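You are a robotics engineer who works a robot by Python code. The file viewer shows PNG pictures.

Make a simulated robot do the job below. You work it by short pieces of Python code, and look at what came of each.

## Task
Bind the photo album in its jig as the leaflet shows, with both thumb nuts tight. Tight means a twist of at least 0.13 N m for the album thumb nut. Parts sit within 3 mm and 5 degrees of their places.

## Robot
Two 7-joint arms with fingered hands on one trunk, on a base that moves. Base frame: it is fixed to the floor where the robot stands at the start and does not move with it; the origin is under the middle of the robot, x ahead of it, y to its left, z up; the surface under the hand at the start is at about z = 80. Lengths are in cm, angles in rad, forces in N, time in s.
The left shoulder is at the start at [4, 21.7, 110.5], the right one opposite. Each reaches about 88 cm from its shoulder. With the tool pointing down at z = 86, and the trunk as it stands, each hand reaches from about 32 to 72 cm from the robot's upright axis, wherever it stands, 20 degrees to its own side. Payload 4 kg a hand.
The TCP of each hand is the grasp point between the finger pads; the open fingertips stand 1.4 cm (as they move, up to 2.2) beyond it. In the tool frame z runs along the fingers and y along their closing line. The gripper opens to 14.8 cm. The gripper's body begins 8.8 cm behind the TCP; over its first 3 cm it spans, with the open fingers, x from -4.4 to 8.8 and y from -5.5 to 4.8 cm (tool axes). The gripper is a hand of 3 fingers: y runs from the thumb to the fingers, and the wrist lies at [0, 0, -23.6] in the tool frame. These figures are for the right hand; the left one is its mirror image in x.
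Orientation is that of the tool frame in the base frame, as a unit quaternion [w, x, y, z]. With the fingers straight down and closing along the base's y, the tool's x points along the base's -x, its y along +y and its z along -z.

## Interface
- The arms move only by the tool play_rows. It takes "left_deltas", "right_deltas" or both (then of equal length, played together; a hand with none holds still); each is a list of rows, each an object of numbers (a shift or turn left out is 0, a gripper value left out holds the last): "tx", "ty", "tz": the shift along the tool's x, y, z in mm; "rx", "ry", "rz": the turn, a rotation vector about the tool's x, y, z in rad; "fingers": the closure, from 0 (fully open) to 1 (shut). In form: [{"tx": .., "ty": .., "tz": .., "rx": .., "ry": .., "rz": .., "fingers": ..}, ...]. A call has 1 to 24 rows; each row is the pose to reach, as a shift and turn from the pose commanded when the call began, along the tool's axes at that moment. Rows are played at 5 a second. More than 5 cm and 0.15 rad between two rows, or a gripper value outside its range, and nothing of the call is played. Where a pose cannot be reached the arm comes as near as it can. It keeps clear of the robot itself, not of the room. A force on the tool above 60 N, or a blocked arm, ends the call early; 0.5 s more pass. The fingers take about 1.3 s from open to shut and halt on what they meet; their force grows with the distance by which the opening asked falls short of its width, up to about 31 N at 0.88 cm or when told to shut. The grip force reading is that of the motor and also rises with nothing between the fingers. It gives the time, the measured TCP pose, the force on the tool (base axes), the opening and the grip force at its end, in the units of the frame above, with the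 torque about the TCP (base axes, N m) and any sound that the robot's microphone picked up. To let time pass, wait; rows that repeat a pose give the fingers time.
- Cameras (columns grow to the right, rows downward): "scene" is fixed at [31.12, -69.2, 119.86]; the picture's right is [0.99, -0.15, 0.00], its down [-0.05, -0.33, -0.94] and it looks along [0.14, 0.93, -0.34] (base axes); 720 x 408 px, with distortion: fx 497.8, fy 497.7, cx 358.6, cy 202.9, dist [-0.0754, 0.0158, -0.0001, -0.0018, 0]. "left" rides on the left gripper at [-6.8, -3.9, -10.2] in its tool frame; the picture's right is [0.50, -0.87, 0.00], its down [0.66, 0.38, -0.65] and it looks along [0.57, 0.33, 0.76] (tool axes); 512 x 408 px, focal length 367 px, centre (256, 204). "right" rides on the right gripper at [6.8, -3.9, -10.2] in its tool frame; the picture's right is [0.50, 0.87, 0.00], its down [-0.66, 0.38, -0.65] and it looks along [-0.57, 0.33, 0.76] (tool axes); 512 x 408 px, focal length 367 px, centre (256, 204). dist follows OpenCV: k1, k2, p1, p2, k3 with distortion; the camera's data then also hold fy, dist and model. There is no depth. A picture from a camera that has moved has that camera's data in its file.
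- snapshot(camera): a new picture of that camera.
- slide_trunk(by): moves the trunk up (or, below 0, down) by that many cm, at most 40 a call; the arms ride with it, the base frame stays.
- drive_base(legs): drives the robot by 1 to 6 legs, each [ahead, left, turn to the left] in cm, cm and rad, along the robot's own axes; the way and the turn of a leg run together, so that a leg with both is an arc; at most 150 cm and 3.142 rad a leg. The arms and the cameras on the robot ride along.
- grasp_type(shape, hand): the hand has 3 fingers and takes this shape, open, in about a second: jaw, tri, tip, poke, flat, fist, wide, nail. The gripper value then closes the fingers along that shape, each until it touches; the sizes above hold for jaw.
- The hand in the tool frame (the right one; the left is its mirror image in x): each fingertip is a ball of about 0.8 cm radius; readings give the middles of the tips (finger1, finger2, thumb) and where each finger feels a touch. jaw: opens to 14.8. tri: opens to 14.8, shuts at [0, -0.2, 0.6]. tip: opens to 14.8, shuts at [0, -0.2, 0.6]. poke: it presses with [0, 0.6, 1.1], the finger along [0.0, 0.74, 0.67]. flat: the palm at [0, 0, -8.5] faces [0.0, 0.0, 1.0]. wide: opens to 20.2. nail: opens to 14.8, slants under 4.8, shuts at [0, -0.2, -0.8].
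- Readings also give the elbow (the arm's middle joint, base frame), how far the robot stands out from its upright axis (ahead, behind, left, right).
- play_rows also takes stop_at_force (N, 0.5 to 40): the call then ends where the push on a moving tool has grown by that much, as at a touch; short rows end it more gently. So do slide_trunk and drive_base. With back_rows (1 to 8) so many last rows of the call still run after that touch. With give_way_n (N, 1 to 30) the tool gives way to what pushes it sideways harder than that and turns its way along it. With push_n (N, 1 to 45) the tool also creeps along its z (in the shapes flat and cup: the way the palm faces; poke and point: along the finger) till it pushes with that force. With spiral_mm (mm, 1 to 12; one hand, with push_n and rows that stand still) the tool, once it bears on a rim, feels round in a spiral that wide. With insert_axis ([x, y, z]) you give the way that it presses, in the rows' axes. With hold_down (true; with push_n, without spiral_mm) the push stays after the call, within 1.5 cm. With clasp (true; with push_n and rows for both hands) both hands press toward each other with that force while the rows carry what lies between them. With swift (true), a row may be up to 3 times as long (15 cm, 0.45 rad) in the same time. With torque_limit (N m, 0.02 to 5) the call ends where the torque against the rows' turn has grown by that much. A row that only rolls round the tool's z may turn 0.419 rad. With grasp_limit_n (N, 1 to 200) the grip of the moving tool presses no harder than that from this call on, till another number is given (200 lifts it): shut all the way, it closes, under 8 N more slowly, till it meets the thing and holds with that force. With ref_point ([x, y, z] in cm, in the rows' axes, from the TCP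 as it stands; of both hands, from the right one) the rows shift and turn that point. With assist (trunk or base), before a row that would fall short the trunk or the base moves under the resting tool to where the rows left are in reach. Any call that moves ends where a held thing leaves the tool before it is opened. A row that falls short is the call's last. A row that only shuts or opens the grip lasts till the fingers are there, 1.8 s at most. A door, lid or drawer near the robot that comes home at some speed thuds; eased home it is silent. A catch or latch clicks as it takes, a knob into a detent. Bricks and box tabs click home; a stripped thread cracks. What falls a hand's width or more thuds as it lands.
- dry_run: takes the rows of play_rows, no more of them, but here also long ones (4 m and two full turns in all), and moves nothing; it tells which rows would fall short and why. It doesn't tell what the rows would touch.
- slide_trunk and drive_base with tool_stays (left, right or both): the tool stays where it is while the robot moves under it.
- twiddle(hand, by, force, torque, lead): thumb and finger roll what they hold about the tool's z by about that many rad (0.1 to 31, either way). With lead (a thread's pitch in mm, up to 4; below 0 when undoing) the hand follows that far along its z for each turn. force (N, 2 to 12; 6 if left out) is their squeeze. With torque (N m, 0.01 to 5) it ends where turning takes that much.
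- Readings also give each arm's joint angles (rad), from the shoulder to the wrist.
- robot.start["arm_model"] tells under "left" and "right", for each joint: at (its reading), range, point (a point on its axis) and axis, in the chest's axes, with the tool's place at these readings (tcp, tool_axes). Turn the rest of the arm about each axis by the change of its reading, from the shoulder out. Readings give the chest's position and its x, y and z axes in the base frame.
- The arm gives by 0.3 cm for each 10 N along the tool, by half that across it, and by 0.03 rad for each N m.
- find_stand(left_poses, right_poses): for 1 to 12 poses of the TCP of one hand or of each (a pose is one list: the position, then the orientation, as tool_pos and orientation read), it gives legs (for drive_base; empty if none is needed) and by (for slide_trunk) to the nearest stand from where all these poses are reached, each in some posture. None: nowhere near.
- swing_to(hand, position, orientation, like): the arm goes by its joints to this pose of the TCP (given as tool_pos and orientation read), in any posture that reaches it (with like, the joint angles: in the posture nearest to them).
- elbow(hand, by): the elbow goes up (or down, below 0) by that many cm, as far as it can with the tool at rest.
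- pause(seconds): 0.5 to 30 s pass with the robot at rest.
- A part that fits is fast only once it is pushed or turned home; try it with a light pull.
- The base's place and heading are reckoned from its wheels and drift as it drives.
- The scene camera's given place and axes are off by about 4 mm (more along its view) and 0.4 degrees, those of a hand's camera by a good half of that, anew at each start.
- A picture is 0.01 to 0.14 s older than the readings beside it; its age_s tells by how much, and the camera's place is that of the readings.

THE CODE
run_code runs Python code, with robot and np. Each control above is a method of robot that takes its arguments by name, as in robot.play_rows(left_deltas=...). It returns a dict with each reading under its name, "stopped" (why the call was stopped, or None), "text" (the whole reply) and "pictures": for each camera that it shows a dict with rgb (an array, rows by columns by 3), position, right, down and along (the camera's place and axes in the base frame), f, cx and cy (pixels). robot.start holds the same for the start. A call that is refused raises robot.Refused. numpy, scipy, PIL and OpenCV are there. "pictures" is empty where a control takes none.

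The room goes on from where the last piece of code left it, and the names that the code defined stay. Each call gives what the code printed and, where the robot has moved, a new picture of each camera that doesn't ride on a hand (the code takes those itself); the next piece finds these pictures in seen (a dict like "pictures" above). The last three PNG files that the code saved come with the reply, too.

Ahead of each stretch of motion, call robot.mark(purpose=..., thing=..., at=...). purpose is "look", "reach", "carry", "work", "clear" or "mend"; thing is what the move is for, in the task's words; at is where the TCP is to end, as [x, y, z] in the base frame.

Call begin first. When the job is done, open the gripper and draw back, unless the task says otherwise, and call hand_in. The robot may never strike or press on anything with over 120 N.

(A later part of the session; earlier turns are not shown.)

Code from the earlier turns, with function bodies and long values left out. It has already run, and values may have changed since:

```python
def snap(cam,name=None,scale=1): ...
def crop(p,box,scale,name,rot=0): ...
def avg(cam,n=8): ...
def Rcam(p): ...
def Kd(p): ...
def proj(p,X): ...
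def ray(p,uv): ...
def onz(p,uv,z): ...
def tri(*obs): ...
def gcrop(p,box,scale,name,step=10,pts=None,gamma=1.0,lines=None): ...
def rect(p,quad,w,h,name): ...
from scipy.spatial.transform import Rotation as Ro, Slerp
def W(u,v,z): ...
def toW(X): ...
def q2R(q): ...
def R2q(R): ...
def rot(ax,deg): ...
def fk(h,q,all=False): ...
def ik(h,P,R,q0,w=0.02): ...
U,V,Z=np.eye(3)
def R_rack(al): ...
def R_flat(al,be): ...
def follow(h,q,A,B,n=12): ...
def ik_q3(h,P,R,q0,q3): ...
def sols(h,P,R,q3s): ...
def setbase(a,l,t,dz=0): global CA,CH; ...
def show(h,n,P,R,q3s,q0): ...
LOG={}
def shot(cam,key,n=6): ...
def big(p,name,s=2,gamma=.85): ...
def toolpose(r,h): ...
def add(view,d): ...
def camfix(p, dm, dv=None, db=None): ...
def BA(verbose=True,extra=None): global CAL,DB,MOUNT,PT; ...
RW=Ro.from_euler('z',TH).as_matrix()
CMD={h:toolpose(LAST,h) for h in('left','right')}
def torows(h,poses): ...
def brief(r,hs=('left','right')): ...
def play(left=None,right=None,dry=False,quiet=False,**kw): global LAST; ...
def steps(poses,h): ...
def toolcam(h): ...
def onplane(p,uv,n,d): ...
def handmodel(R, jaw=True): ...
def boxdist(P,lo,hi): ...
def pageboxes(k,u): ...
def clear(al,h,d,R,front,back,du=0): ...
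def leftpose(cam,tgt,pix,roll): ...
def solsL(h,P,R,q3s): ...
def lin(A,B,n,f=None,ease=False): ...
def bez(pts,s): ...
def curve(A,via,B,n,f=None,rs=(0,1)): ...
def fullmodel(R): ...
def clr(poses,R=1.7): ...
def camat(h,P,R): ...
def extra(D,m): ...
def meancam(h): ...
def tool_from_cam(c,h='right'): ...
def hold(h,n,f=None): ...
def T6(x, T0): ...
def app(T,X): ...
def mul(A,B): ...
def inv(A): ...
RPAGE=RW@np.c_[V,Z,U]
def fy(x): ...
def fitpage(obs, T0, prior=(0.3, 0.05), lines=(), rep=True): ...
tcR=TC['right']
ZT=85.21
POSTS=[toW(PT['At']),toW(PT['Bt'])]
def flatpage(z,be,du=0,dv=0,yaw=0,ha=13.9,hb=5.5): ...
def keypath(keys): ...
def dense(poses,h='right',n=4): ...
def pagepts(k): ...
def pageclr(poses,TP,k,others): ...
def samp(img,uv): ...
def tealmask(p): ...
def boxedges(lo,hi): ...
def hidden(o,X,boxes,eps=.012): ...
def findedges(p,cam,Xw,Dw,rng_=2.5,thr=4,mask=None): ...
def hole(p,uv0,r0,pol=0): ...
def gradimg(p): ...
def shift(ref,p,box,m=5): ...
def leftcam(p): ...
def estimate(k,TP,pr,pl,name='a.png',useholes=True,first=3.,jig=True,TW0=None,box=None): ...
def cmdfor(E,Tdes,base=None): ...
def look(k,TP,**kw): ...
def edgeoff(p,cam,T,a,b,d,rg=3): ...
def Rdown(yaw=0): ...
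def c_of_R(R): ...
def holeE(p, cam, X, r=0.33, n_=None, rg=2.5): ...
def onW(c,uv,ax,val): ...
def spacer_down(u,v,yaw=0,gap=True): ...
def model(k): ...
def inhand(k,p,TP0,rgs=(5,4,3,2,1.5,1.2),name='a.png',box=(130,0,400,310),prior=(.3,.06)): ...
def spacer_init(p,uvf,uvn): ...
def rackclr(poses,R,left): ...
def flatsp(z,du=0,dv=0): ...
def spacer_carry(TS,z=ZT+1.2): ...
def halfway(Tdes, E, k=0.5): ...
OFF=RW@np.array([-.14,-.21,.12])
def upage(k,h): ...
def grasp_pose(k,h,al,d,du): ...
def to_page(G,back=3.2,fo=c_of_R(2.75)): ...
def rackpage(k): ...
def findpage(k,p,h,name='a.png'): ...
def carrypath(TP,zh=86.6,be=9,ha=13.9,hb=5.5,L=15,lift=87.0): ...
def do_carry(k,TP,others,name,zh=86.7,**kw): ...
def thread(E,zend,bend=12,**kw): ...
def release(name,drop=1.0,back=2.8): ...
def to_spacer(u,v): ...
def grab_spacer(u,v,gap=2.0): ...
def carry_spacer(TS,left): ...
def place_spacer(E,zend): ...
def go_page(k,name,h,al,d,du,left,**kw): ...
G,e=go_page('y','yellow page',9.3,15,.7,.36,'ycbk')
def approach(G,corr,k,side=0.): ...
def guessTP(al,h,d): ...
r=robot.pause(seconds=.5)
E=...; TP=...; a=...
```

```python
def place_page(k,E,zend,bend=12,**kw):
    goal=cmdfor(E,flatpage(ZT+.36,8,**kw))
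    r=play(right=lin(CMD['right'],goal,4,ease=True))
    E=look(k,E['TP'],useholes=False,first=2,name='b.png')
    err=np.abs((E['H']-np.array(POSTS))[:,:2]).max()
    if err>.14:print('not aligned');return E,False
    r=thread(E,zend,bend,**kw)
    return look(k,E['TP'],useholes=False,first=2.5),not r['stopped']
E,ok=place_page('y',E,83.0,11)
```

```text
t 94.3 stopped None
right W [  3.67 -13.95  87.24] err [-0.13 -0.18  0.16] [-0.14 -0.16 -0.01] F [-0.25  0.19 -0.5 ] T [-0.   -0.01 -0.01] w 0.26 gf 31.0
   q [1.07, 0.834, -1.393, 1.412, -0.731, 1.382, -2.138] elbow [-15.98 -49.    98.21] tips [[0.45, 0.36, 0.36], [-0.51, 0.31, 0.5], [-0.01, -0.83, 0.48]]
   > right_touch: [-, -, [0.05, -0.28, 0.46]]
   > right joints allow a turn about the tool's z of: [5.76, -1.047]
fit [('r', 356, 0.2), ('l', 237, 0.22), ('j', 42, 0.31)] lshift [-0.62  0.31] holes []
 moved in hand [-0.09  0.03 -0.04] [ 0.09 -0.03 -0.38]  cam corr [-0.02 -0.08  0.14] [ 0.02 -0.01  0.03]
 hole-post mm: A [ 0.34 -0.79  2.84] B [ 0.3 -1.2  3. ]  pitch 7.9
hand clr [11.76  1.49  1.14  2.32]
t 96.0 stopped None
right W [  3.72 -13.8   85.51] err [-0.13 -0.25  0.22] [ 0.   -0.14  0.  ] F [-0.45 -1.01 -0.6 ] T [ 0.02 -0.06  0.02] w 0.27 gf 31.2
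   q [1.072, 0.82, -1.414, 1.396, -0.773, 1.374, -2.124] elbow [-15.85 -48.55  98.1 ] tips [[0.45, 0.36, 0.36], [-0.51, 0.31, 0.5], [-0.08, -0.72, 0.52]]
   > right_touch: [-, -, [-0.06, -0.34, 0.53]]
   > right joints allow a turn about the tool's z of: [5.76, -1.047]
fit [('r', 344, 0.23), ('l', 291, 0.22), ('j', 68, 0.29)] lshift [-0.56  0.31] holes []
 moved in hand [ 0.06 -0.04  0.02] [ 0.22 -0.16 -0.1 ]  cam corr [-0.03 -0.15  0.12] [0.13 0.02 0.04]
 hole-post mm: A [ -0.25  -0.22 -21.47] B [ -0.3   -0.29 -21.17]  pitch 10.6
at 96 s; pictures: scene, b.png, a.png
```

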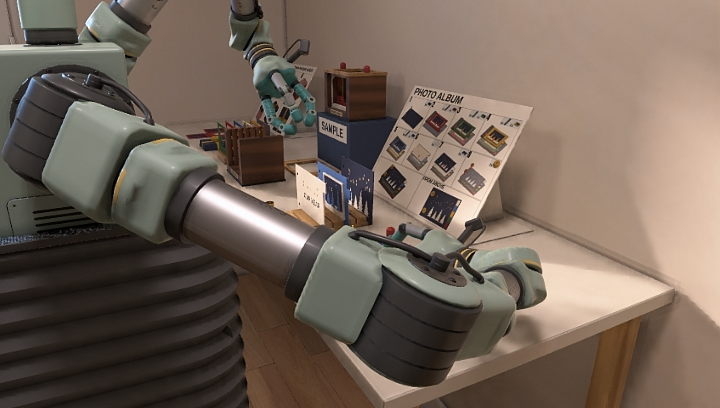

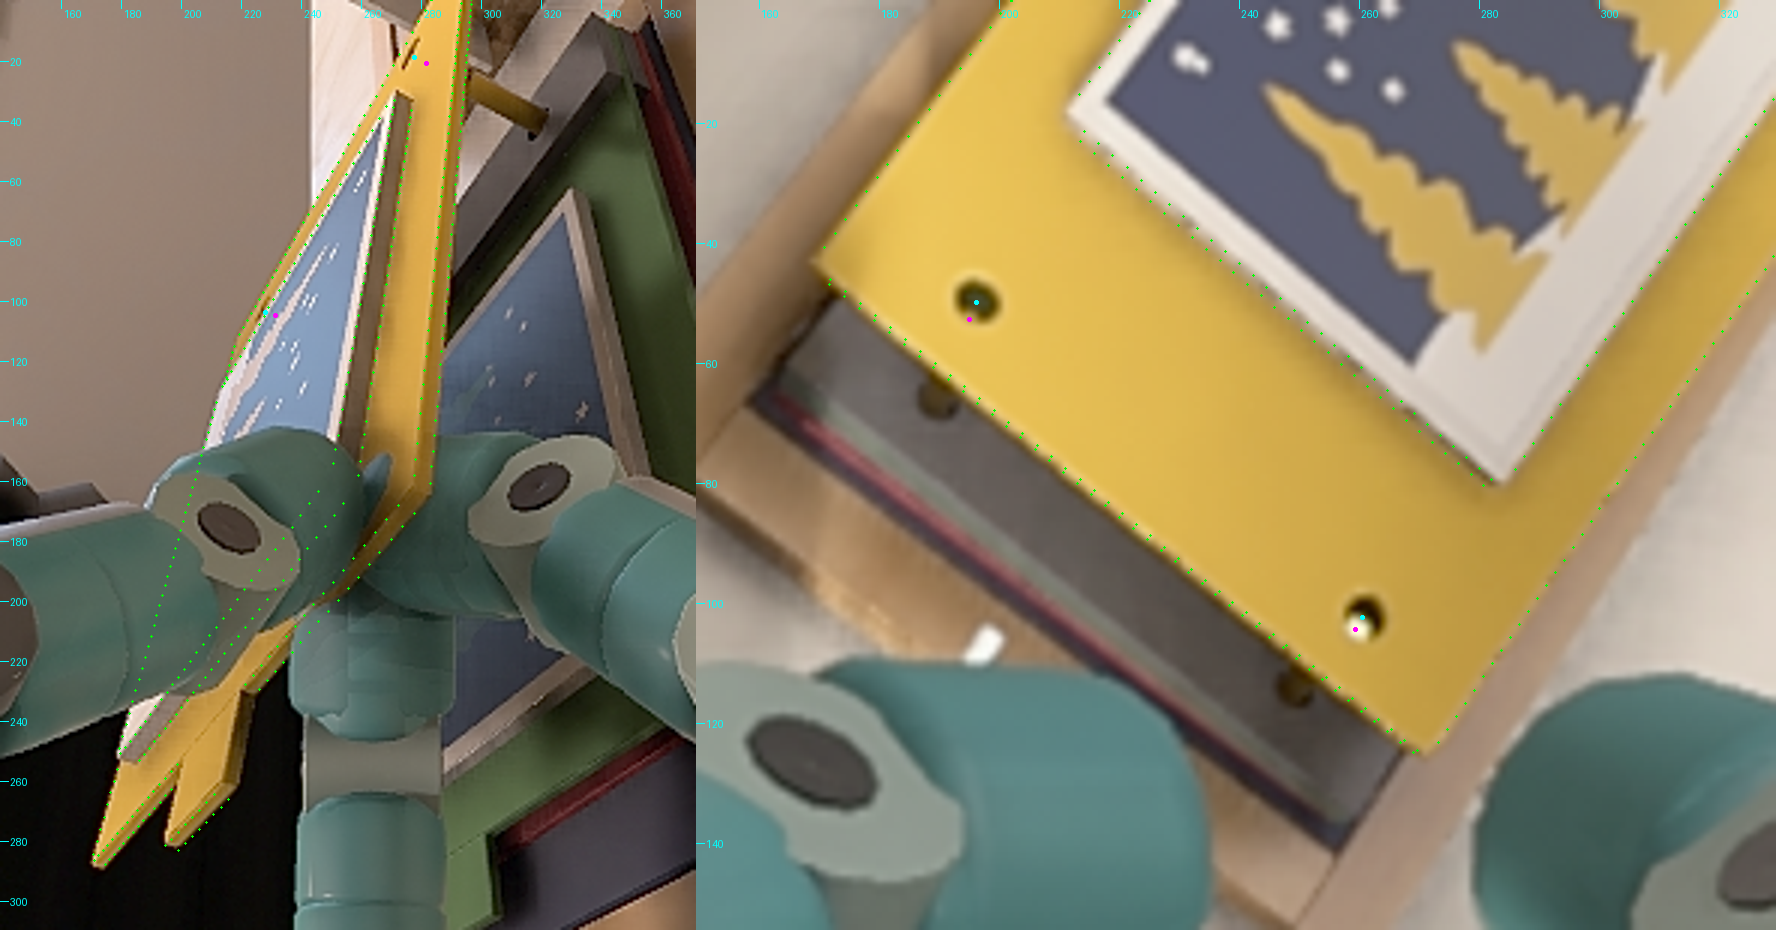

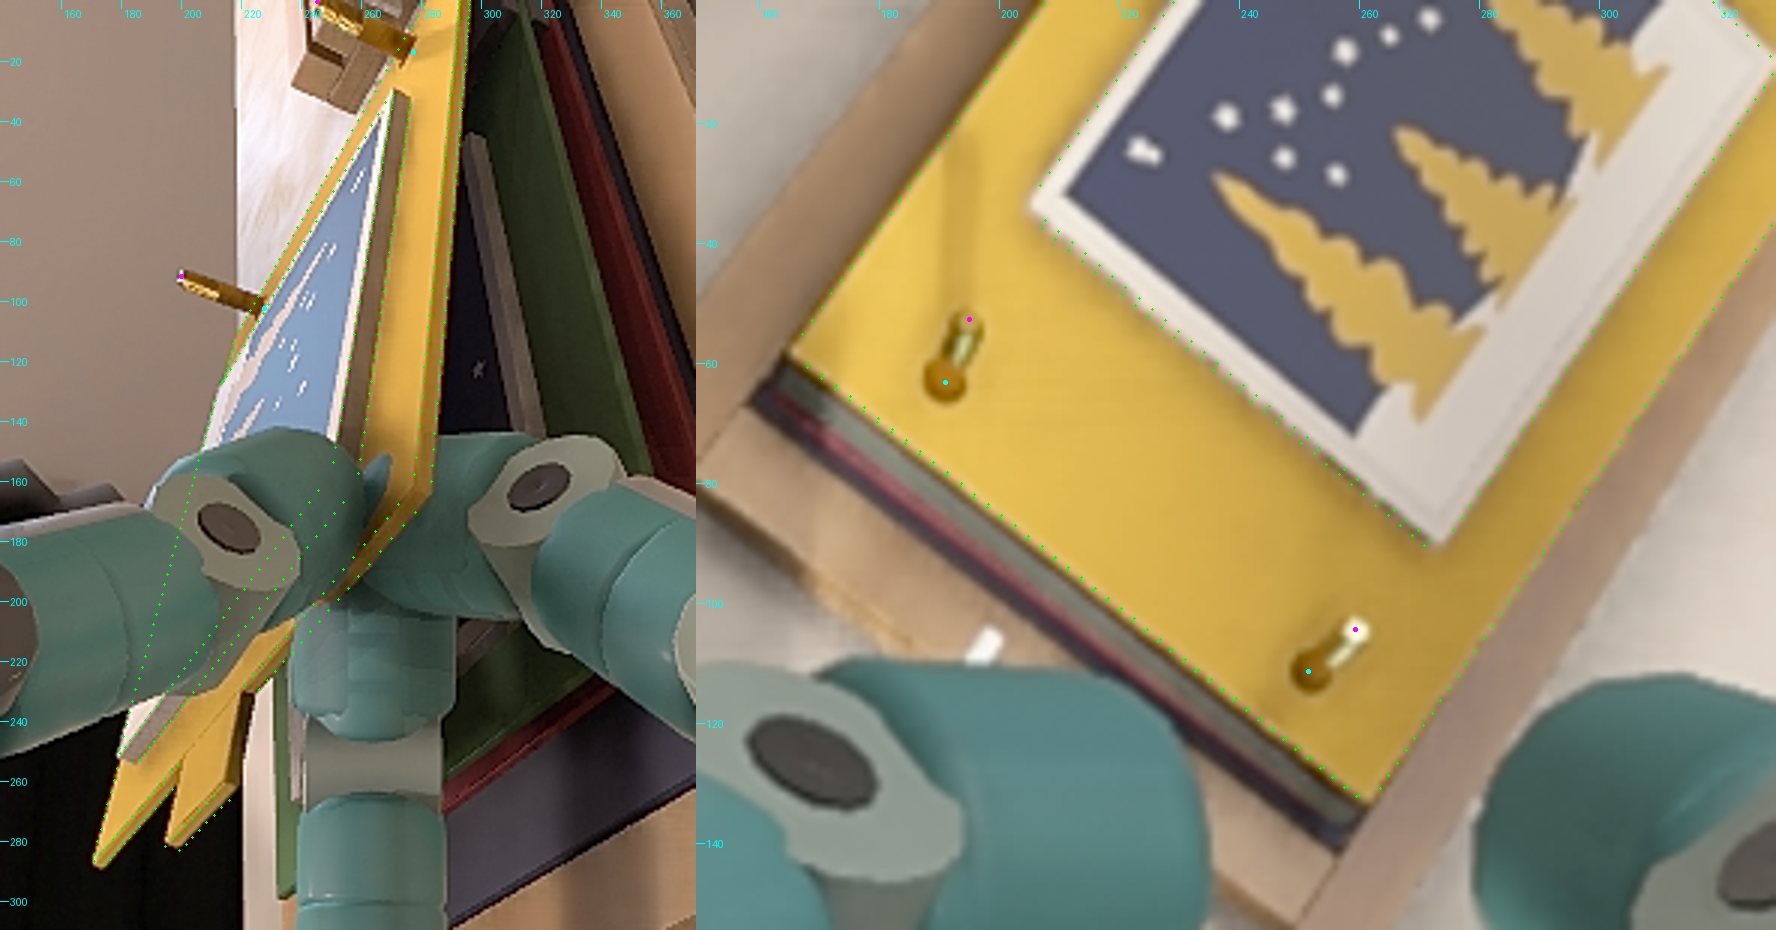

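```python
r=release('yellow page',.7,3.6);print(r['stopped'],[l for l in r['text'].split('\n') if 'sound' in l])
def to_spacer(u,v,uh):
    hover=(W(uh,v-.5,85.4)-OFF,Rdown(-.25));P0,R0=CMD['right'];w=toW(P0)
    path=curve((P0,R0),[W(w[0]-.5,w[1]-3.5,88),W(uh,v+.3,87.3)],hover,11,c_of_R(2.8),(0,.9))
    print(steps(path,'right'),clr([(p[0]+OFF,p[1]) for p in dense(path)],2.8).min(0))
    r=play(right=path,dry=True)
    if 'every row' not in r['text']:return None
    robot.mark(purpose='reach',thing='spacer strip',at=[float(x) for x in W(uh,v-.4,82.4)])
    r=play(right=path);a=shot('right','hs_%d'%len(LOG))
    Tt=(CMD['right'][0]+OFF,CMD['right'][1]);T0=mul(inv(Tt),(W(u,v,81.73),RW@rot(Z,-.25)@np.c_[V,U,-Z]))
    T=inhand('s',a,T0,rgs=(5,4,3,2,1.5,1.2),prior=(.15,.01));Tw=mul(Tt,T)
    print('spacer at',toW(Tw[0]),'holes',toW(app(Tw,[[0,-3.5,0],[0,3.5,0]])),'by reading',toW(mul(tool_from_cam(camfix(a,MOUNT['right'])),T)[0]));return Tw
Tw=to_spacer(-1.98,-30.47,-1.2)
b=shot('left','l9');gcrop(b,(130,0,380,175),5,'b.png',gamma=.7)
```

```text
release clr [11.7   0.85  0.88  1.95]
None []
(np.float64(1.7393475998676404), 0.11546054058606893) [14.7   1.02  1.04  2.08]
every row is in reach
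right fingertips at the last pose, as now bent (base frame): [[51.0, -14.1, 84.8], [48.1, -15.0, 84.8], [48.6, -11.9, 84.8]]
t 101.6 stopped None
right W [ -1.32 -30.98  85.31] err [-0.26 -0.22  0.03] [-0.02 -0.11  0.08] F [-0.44 -0.06  0.9 ] T [-0.02  0.01  0.05] w 4.09 gf 0.1
   q [1.88, 0.979, -2.018, 2.08, -1.983, 1.576, -0.983] elbow [-17.89 -52.82 115.78] tips [[2.47, 1.4, 0.57], [-2.51, 1.41, 0.53], [-0.01, -2.95, 0.55]]
   > right joints allow a turn about the tool's z of: [4.538, -2.094]
inhand 164 0.16 shift [ 0.14 -0.05  0.11] [ 0.05 -0.39  0.08] tips in part [[-1.94, 3.09, -3.23], [-1.96, -1.89, -3.24], [2.4, 0.6, -3.23]]
spacer at [ -1.84 -30.42  81.62] holes [[ -5.34 -30.4   81.65]
 [  1.66 -30.44  81.6 ]] by reading [ -2.04 -30.48  81.76]
at 102 s; pictures: scene, a.png, b.png
```

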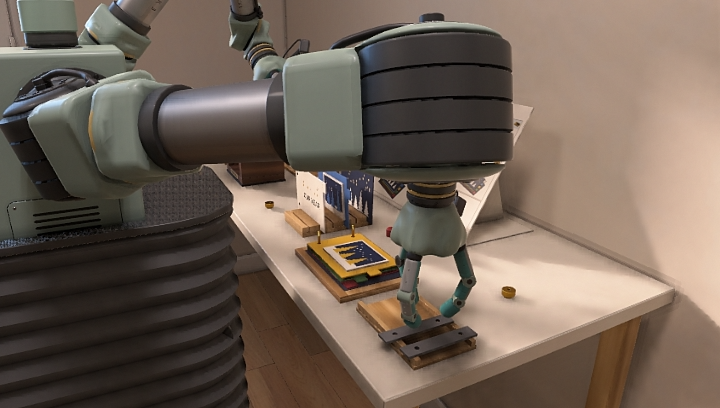

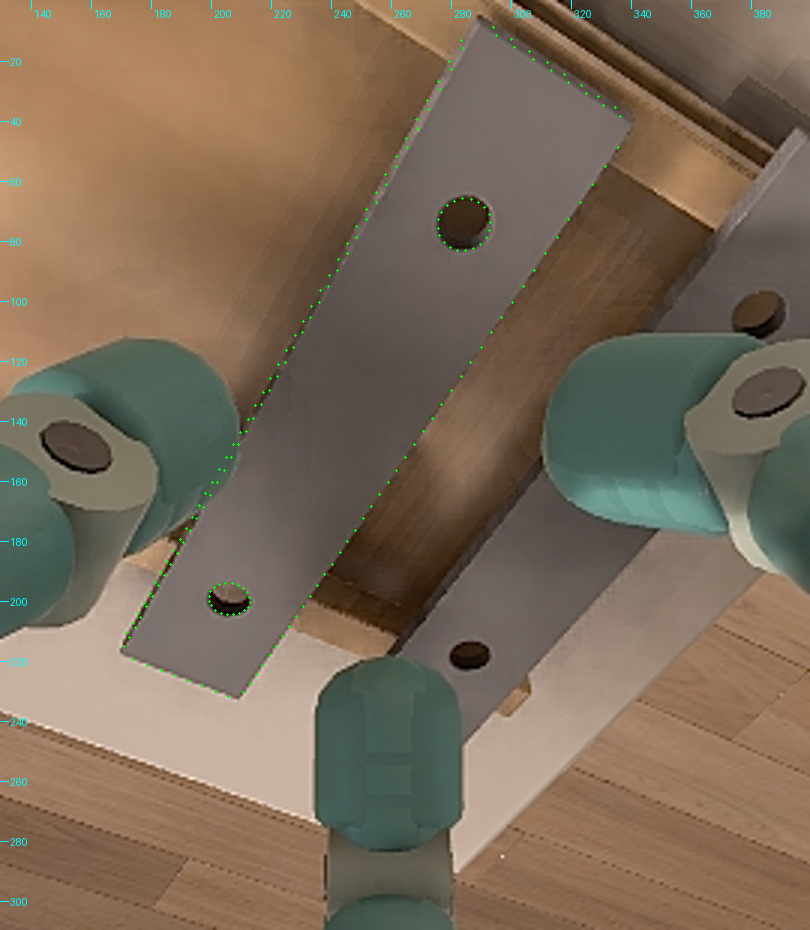

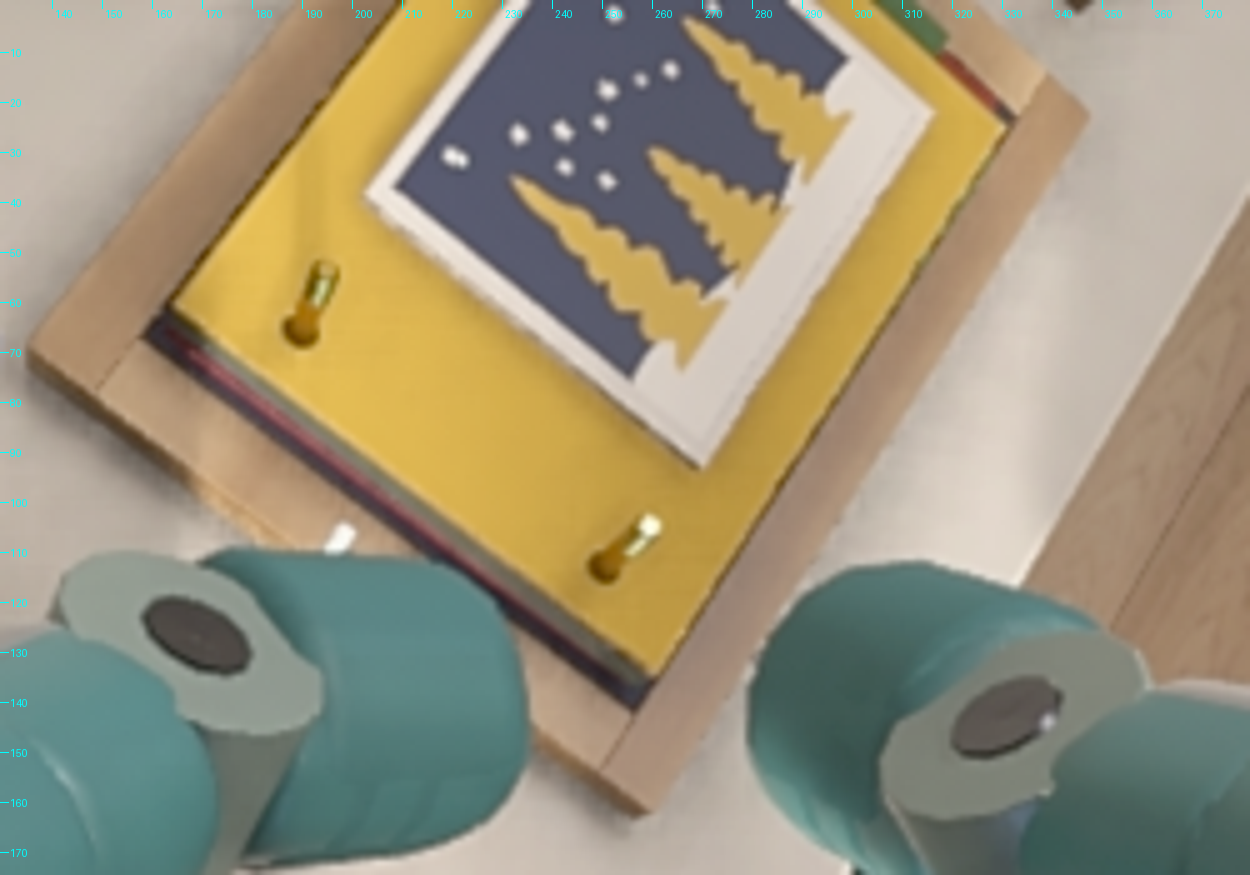

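```python
def grab_spacer(u,v,v0,v1,xoff=0):
    R=Rdown(-.25)
    pts=[(u,v0,84.3),(u,v0,83.3),(u,(v0+v1)/2,82.85),(u,v1,82.44)]
    r=play(right=[(W(*q)-OFF,R,None) for q in pts],stop_at_force=3)
    if r['stopped']:return None
    r=play(right=hold('right',2,1.0),grasp_limit_n=10)
    a=shot('right','gs_%d'%len(LOG))
    hs=[holeE(a,tcR,np.array([x+xoff,-.7,.3]),rg=7)[2] for x in(3.5,-3.5)];print(hs)
    return inhand('s',a,spacer_init(a,*hs),rgs=(3,2,1.5,1.2),name='c.png')
TS=grab_spacer(-1.15,-30.44,-30.44-.45,-30.44-.25,-.7)
print(TS[0],np.degrees(Ro.from_matrix(TS[1]@np.c_[[0,-1,0],[1,0,0],[0,0,1]].T).as_rotvec()))
```

```text
t 103.3 stopped None
right W [ -1.2  -30.67  82.41] err [-0.19 -0.19  0.09] [-0.02 -0.11  0.08] F [ 0.16 -0.48  1.1 ] T [0.   0.01 0.01] w 4.09 gf 0.1
   q [1.805, 0.965, -2.026, 2.07, -2.026, 1.518, -0.937] elbow [-17.06 -52.66 114.34] tips [[2.47, 1.4, 0.57], [-2.51, 1.41, 0.53], [-0.01, -2.95, 0.55]]
   > right joints allow a turn about the tool's z of: [4.538, -2.094]
t 104.6 stopped None
right W [ -1.2  -30.66  82.41] err [-0.19 -0.18  0.09] [-0.02 -0.11  0.08] F [-0.88  0.19  0.7 ] T [-0.02 -0.03  0.  ] w 2.66 gf 9.7
   q [1.805, 0.965, -2.026, 2.072, -2.026, 1.517, -0.937] elbow [-17.12 -52.2  114.49] tips [[1.06, 0.98, 0.26], [-1.23, 1.03, 0.2], [0.02, -1.98, 0.6]]
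   > left_mean force: [0.05, 0.12, 0.02]
   > right_mean force: [0.27, -0.07, 0.23]
   > right_touch: [[1.08, 0.72, 0.35], [-1.21, 0.72, 0.14], [-0.04, -1.48, 0.55]]
   > right joints allow a turn about the tool's z of: [4.538, -2.094]
[array([294.33, 116.14]), array([197.17, 250.45])]
inhand 116 0.36 shift [ 0.02  0.09 -0.07] [-3.2   2.14 -1.69] tips in part [[-1.48, 1.55, 0.13], [-1.5, -0.74, -0.01], [1.51, 0.53, 0.27]]
[-0.51 -0.48  0.27] [-3.18  2.17 -0.69]
at 105 s; pictures: scene, c.png
```

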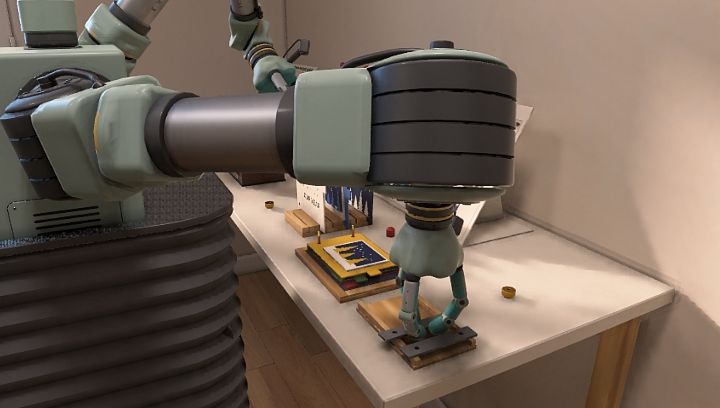

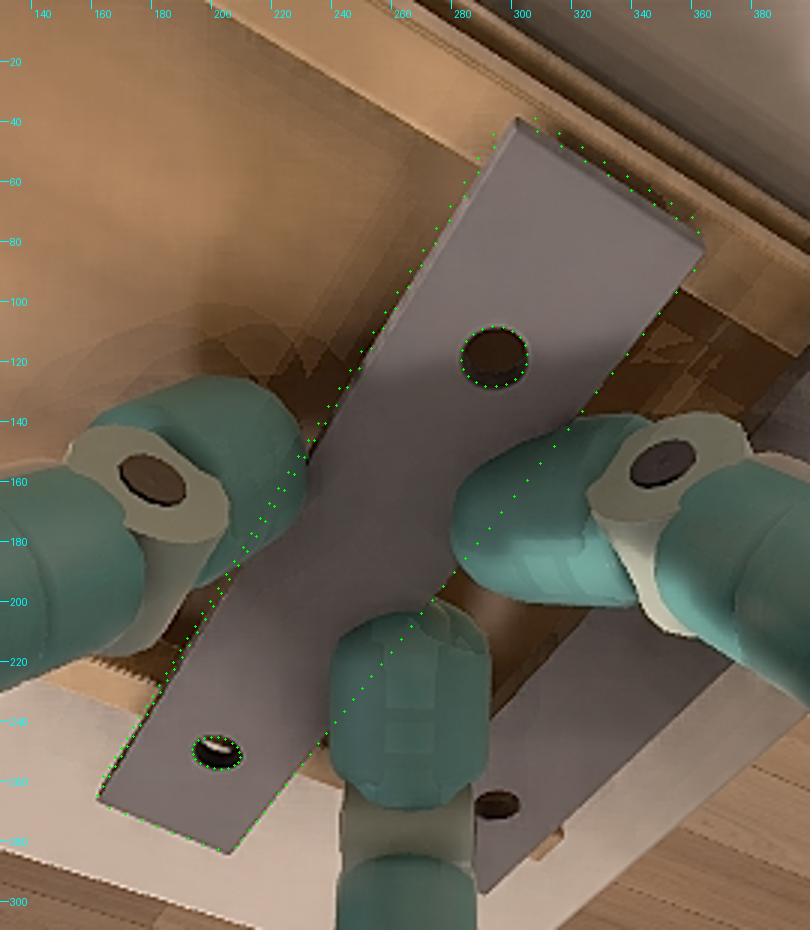

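```python
E=carry_spacer(TS,'cbk')
```

```text
(np.float64(3.3300428671763203), 0.006799617776307645) 15 0.7
every row is in reach
right fingertips at the last pose, as now bent (base frame): [[42.4, 14.9, 86.2], [40.2, 14.2, 86.4], [40.5, 17.4, 86.1]]
t 108.6 stopped None
right W [ 0.45 -0.66 86.7 ] err [-0.07 -0.2   0.19] [ 0.15 -0.28 -0.01] F [-0.82  0.07 -0.2 ] T [-0.03 -0.02 -0.03] w 2.56 gf 10.0
   q [1.735, 0.22, -1.778, 1.77, -1.876, 1.571, -0.51] elbow [ -3.79 -29.16 115.47] tips [[1.45, 0.77, 0.37], [-1.28, 0.97, 0.29], [-0.03, -2.07, 0.63]]
   > right_touch: [[1.35, 0.62, 0.4], [-1.29, 0.63, 0.36], [0.04, -1.67, 0.65]]
   > right joints allow a turn about the tool's z of: [4.014, -2.443]
inhand 145 0.2 shift [-0.06  0.04  0.15] [-5.17  0.18  0.22] tips in part [[-1.32, 2.09, 0.01], [-1.49, -0.64, -0.04], [1.54, 0.66, -0.29]]
fit [('r', 146, 0.21), ('l', 139, 0.62), ('j', 72, 0.17)] lshift [ 0.06 -0.44] holes []
 moved in hand [0.01 0.   0.  ] [-0.12 -0.1   0.02]  cam corr [-0.06 -0.06  0.08] [ 0.05 -0.09  0.  ]
 hole-post mm: A [-2.12  0.47  9.69] B [-2.2   0.75  7.65]  pitch 8.0
at 109 s; pictures: scene, b.png, a.png
```

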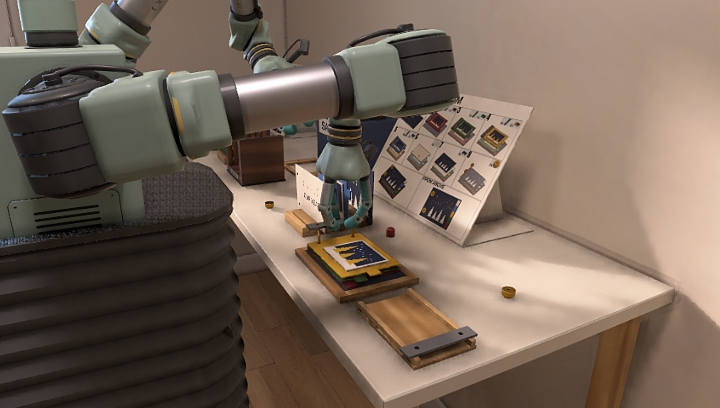

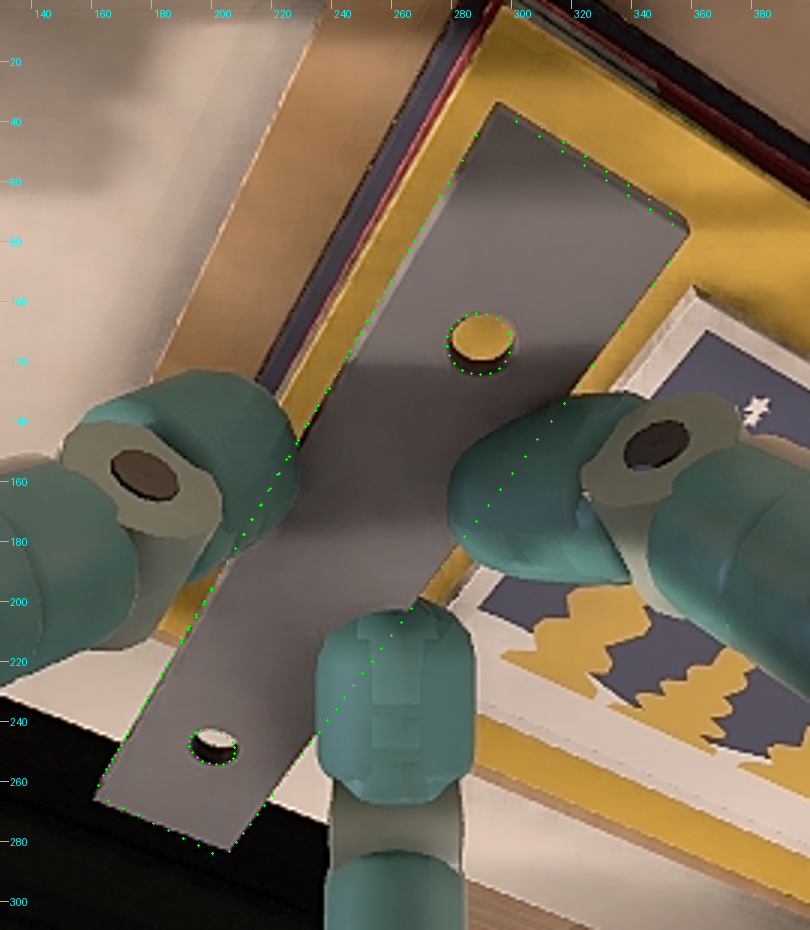

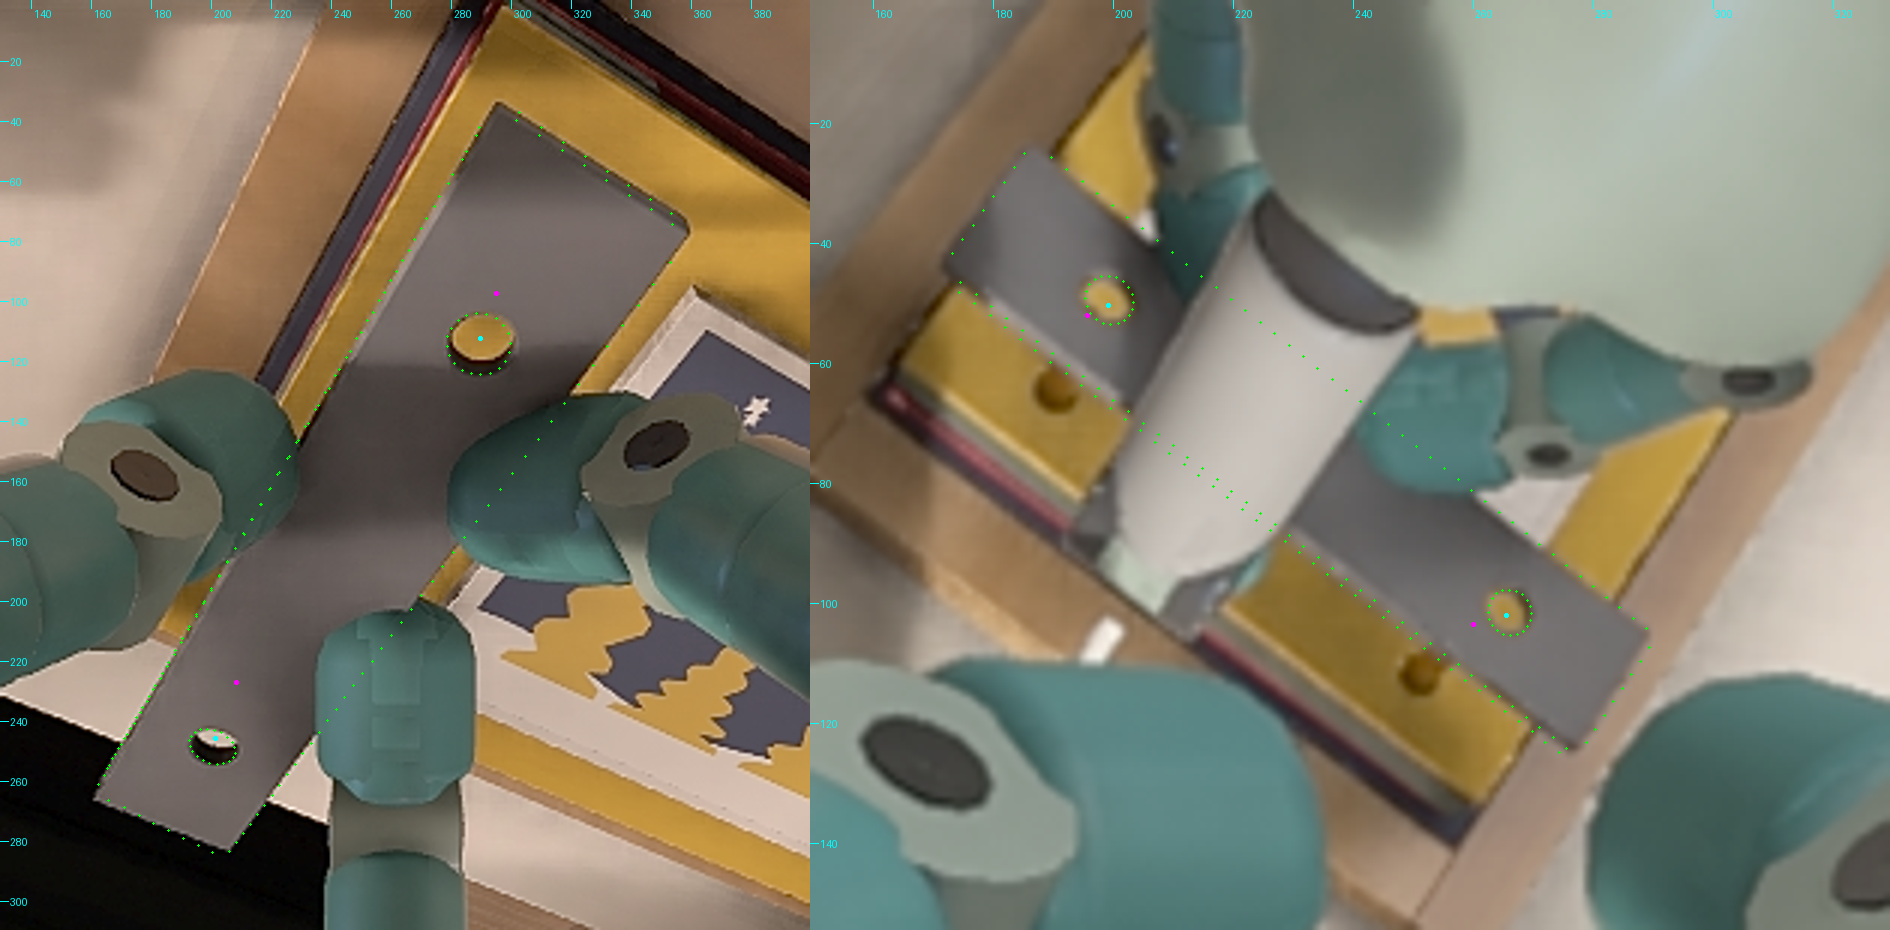

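```python
E,ok=place_spacer(E,84.1)
```

```text
t 109.6 stopped None
right W [ 0.65 -0.72 86.17] err [-0.07 -0.16  0.07] [ 0.19 -0.14 -0.42] F [-0.13 -0.06  0.  ] T [-0.01 -0.02 -0.02] w 2.56 gf 10.5
   q [1.703, 0.272, -1.758, 1.822, -1.915, 1.506, -0.461] elbow [ -4.03 -31.11 114.54] tips [[1.45, 0.77, 0.37], [-1.28, 0.97, 0.29], [-0.03, -2.07, 0.63]]
   > right_touch: [[1.31, 0.61, 0.41], [-1.3, 0.54, 0.45], [-0.06, -1.53, 0.59]]
   > right joints allow a turn about the tool's z of: [4.014, -2.618]
fit [('r', 151, 0.21), ('l', 138, 0.7), ('j', 78, 0.25)] lshift [-0.19 -0.31] holes []
 moved in hand [0.01 0.   0.02] [ 0.24 -0.2   0.  ]  cam corr [-0.01  0.08  0.09] [-0.04 -0.06  0.03]
 hole-post mm: A [0.6  0.13 4.84] B [ 0.56 -0.18  4.98]  pitch 3.6
t 111.2 stopped None
right W [ 0.67 -0.75 84.58] err [ 0.   -0.2   0.08] [ 0.12  0.02 -0.19] F [ 0.6  -0.73  0.2 ] T [-0.02  0.03  0.03] w 2.56 gf 9.7
   q [1.674, 0.269, -1.775, 1.822, -1.939, 1.482, -0.456] elbow [ -3.76 -30.92 113.42] tips [[1.45, 0.77, 0.37], [-1.28, 0.97, 0.29], [-0.03, -2.07, 0.63]]
   > right_touch: [[1.31, 0.67, 0.38], [-1.32, 0.59, 0.39], [-0.02, -1.56, 0.55]]
   > right joints allow a turn about the tool's z of: [4.014, -2.618]
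fit [('r', 147, 0.21), ('l', 136, 0.55), ('j', 96, 0.26)] lshift [ 0.06 -0.44] holes []
 moved in hand [ 0.   -0.   -0.04] [ 0.33 -0.12  0.04]  cam corr [-0.1  -0.08  0.05] [ 0.12 -0.11  0.01]
 hole-post mm: A [ -0.23  -0.42 -12.45] B [ -0.27  -0.08 -12.2 ]  pitch 3.2
at 111 s; pictures: scene, b.png, a.png
```

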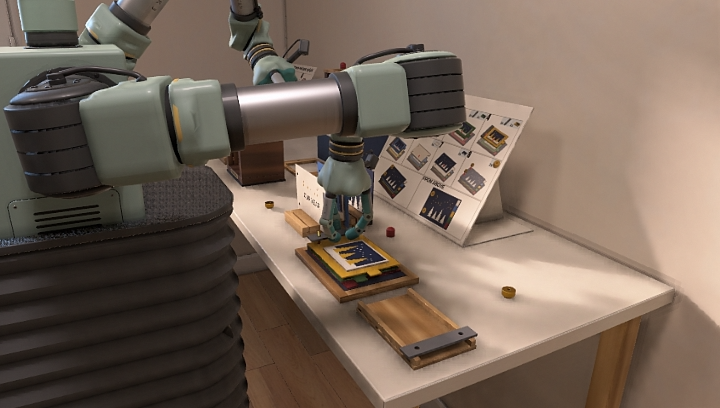

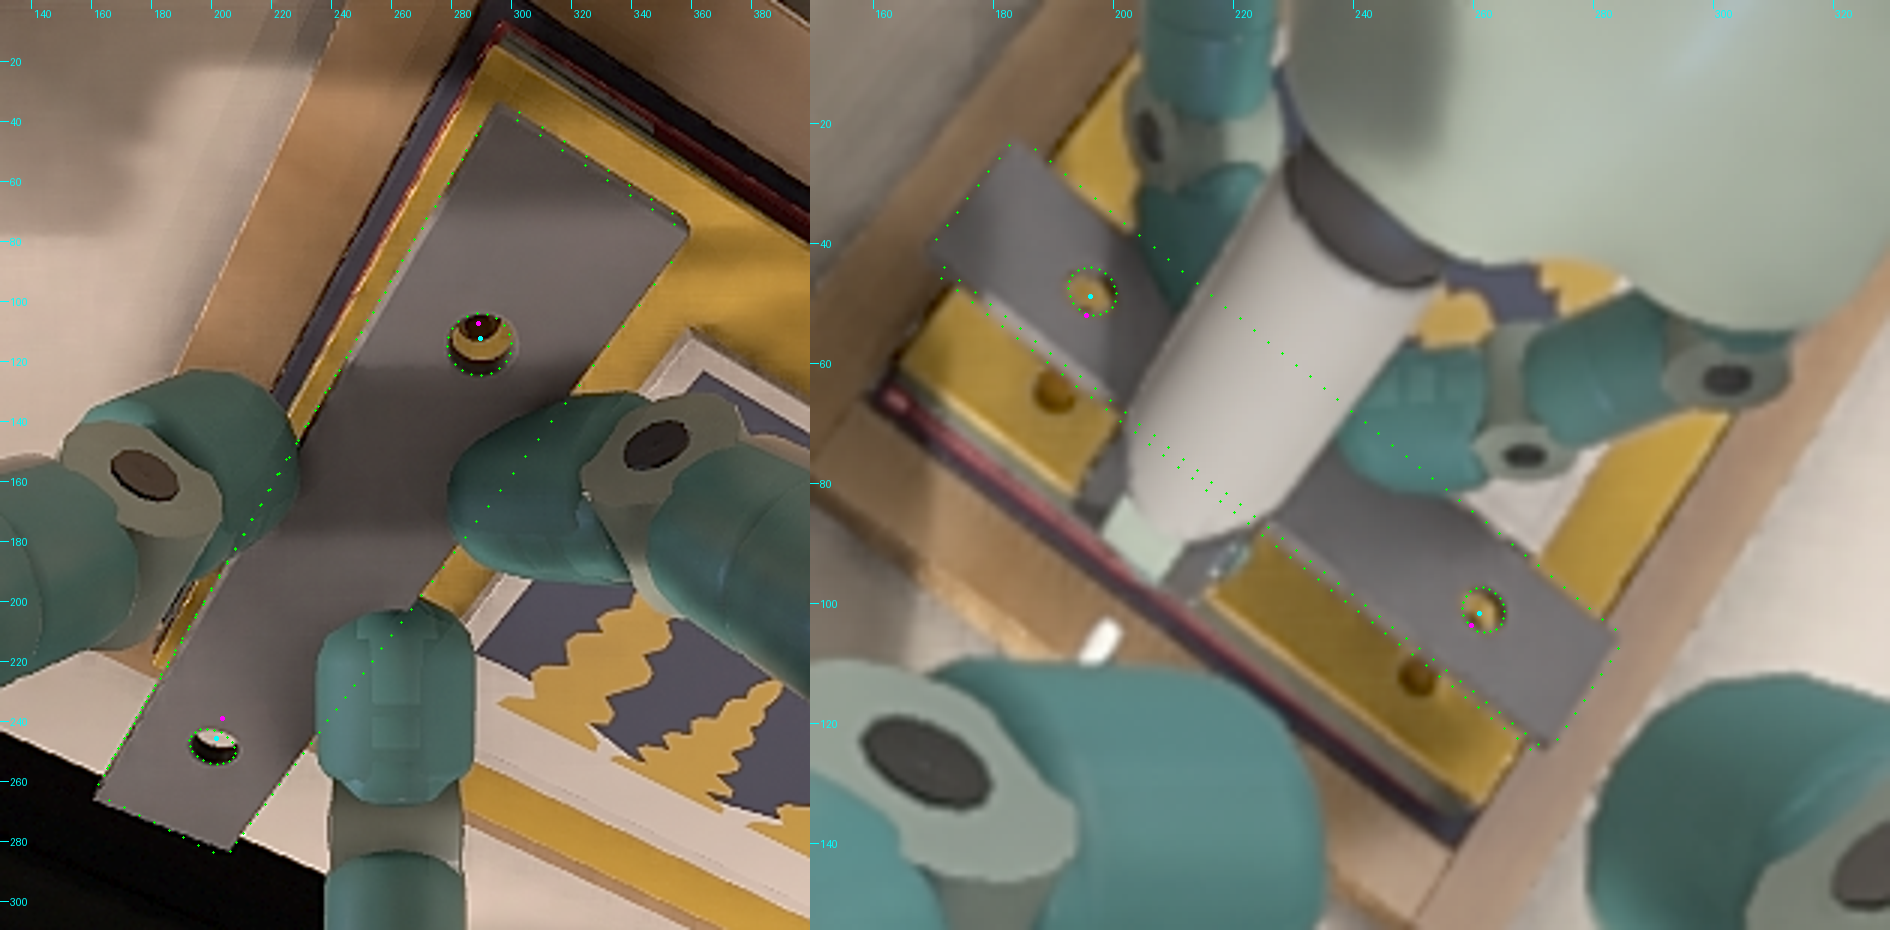

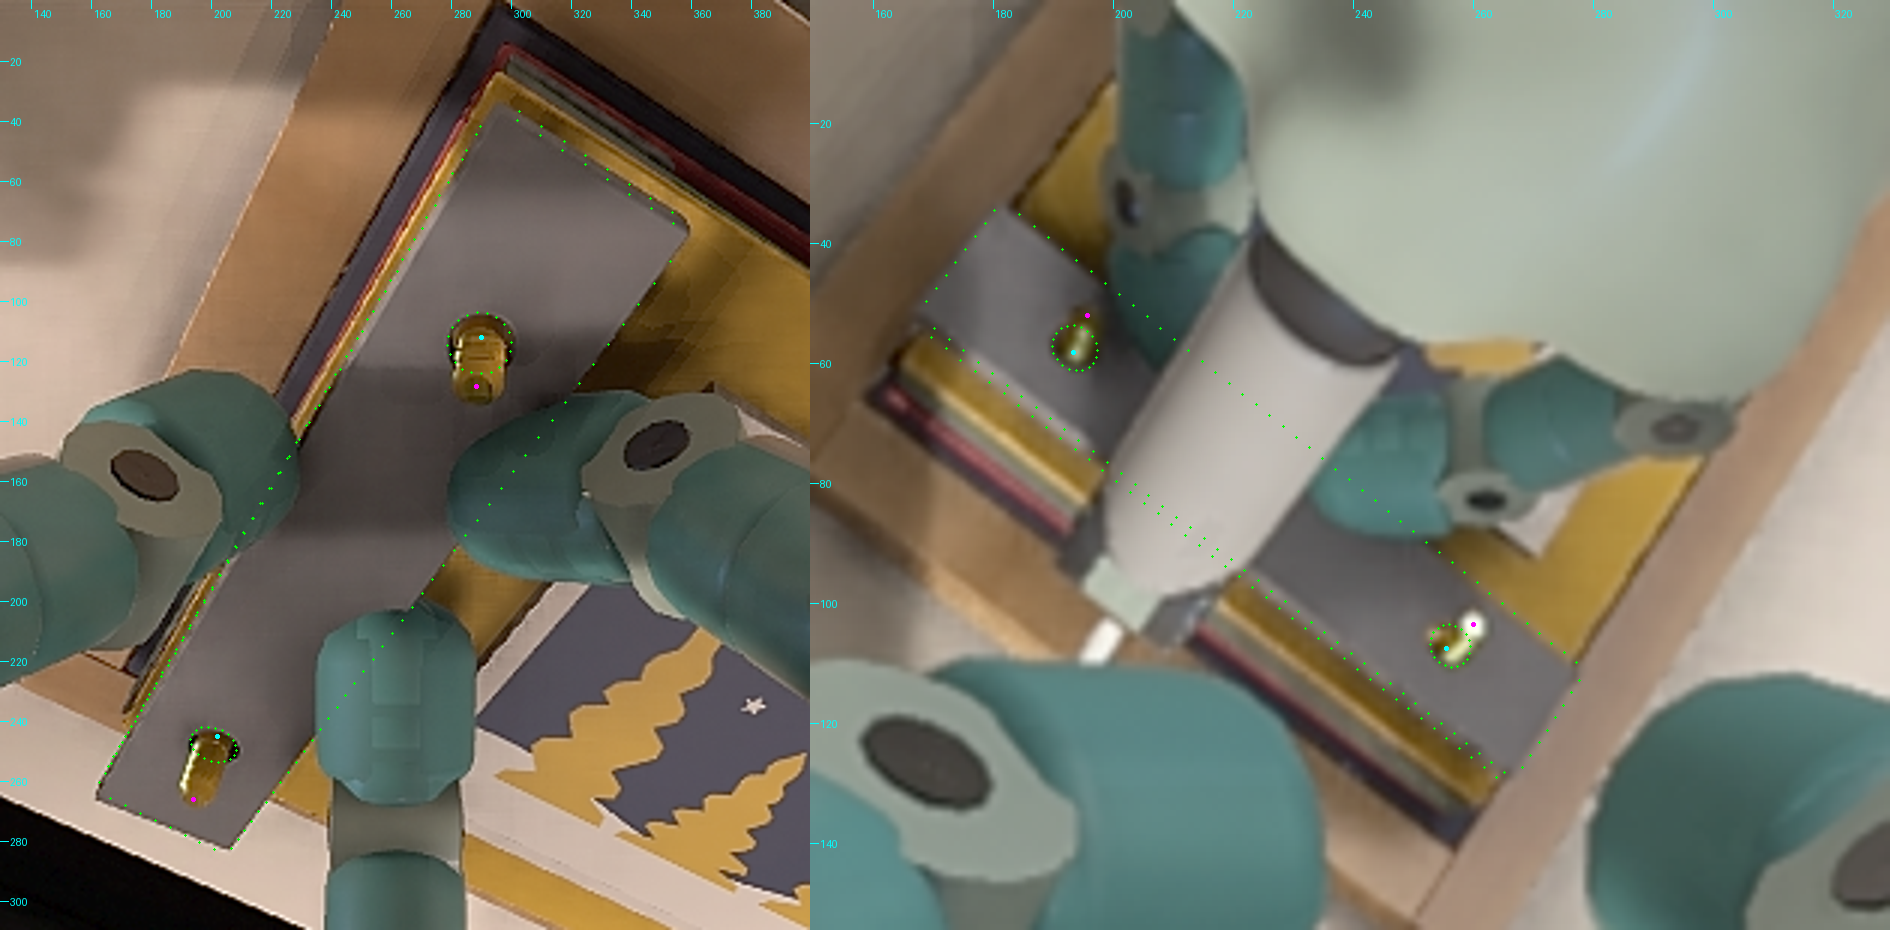

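```python
G,e=go_page('b','blue page',7.7,16,.62,.36,'cbk',back=4.6)
```

```text
18 (np.float64(1.3077865740385308), 0.13425857921122417) [1.29 4.25 8.55 5.35] 1.3440316877574663 at grasp [[4.22 3.98 8.25 4.85]]
every row is in reach
right fingertips at the last pose, as now bent (base frame): [[45.9, 21.9, 91.5], [46.2, 21.2, 88.9], [43.2, 20.8, 90.1]]
t 117.5 stopped None
right W [ 6.25  3.16 90.28] err [-0.06 -0.16  0.17] [ 0.15 -0.1  -0.22] F [-0.06 -0.19  0.  ] T [-0.   -0.01  0.  ] w 1.32 gf 0.0
   q [1.093, 0.59, -1.272, 1.7, -1.166, 0.731, -2.806] elbow [-10.98 -41.93  96.33] tips [[1.33, 0.74, 0.58], [-1.15, 0.73, 0.63], [0.02, -1.46, 0.6]]
   > right joints allow a turn about the tool's z of: [6.283, -0.175]
inhand 163 0.54 shift [ 0.26 -0.08  0.09] [-0.51  0.43 -0.43] tips in part [[-3.58, 10.01, 1.15], [-4.23, 7.62, 1.05], [-3.94, 8.84, -1.09]]
edge point [ 5.87  7.64 89.02] expected [ 5.96  7.49 88.8 ]
at 118 s; pictures: scene, b.png, a.png
```

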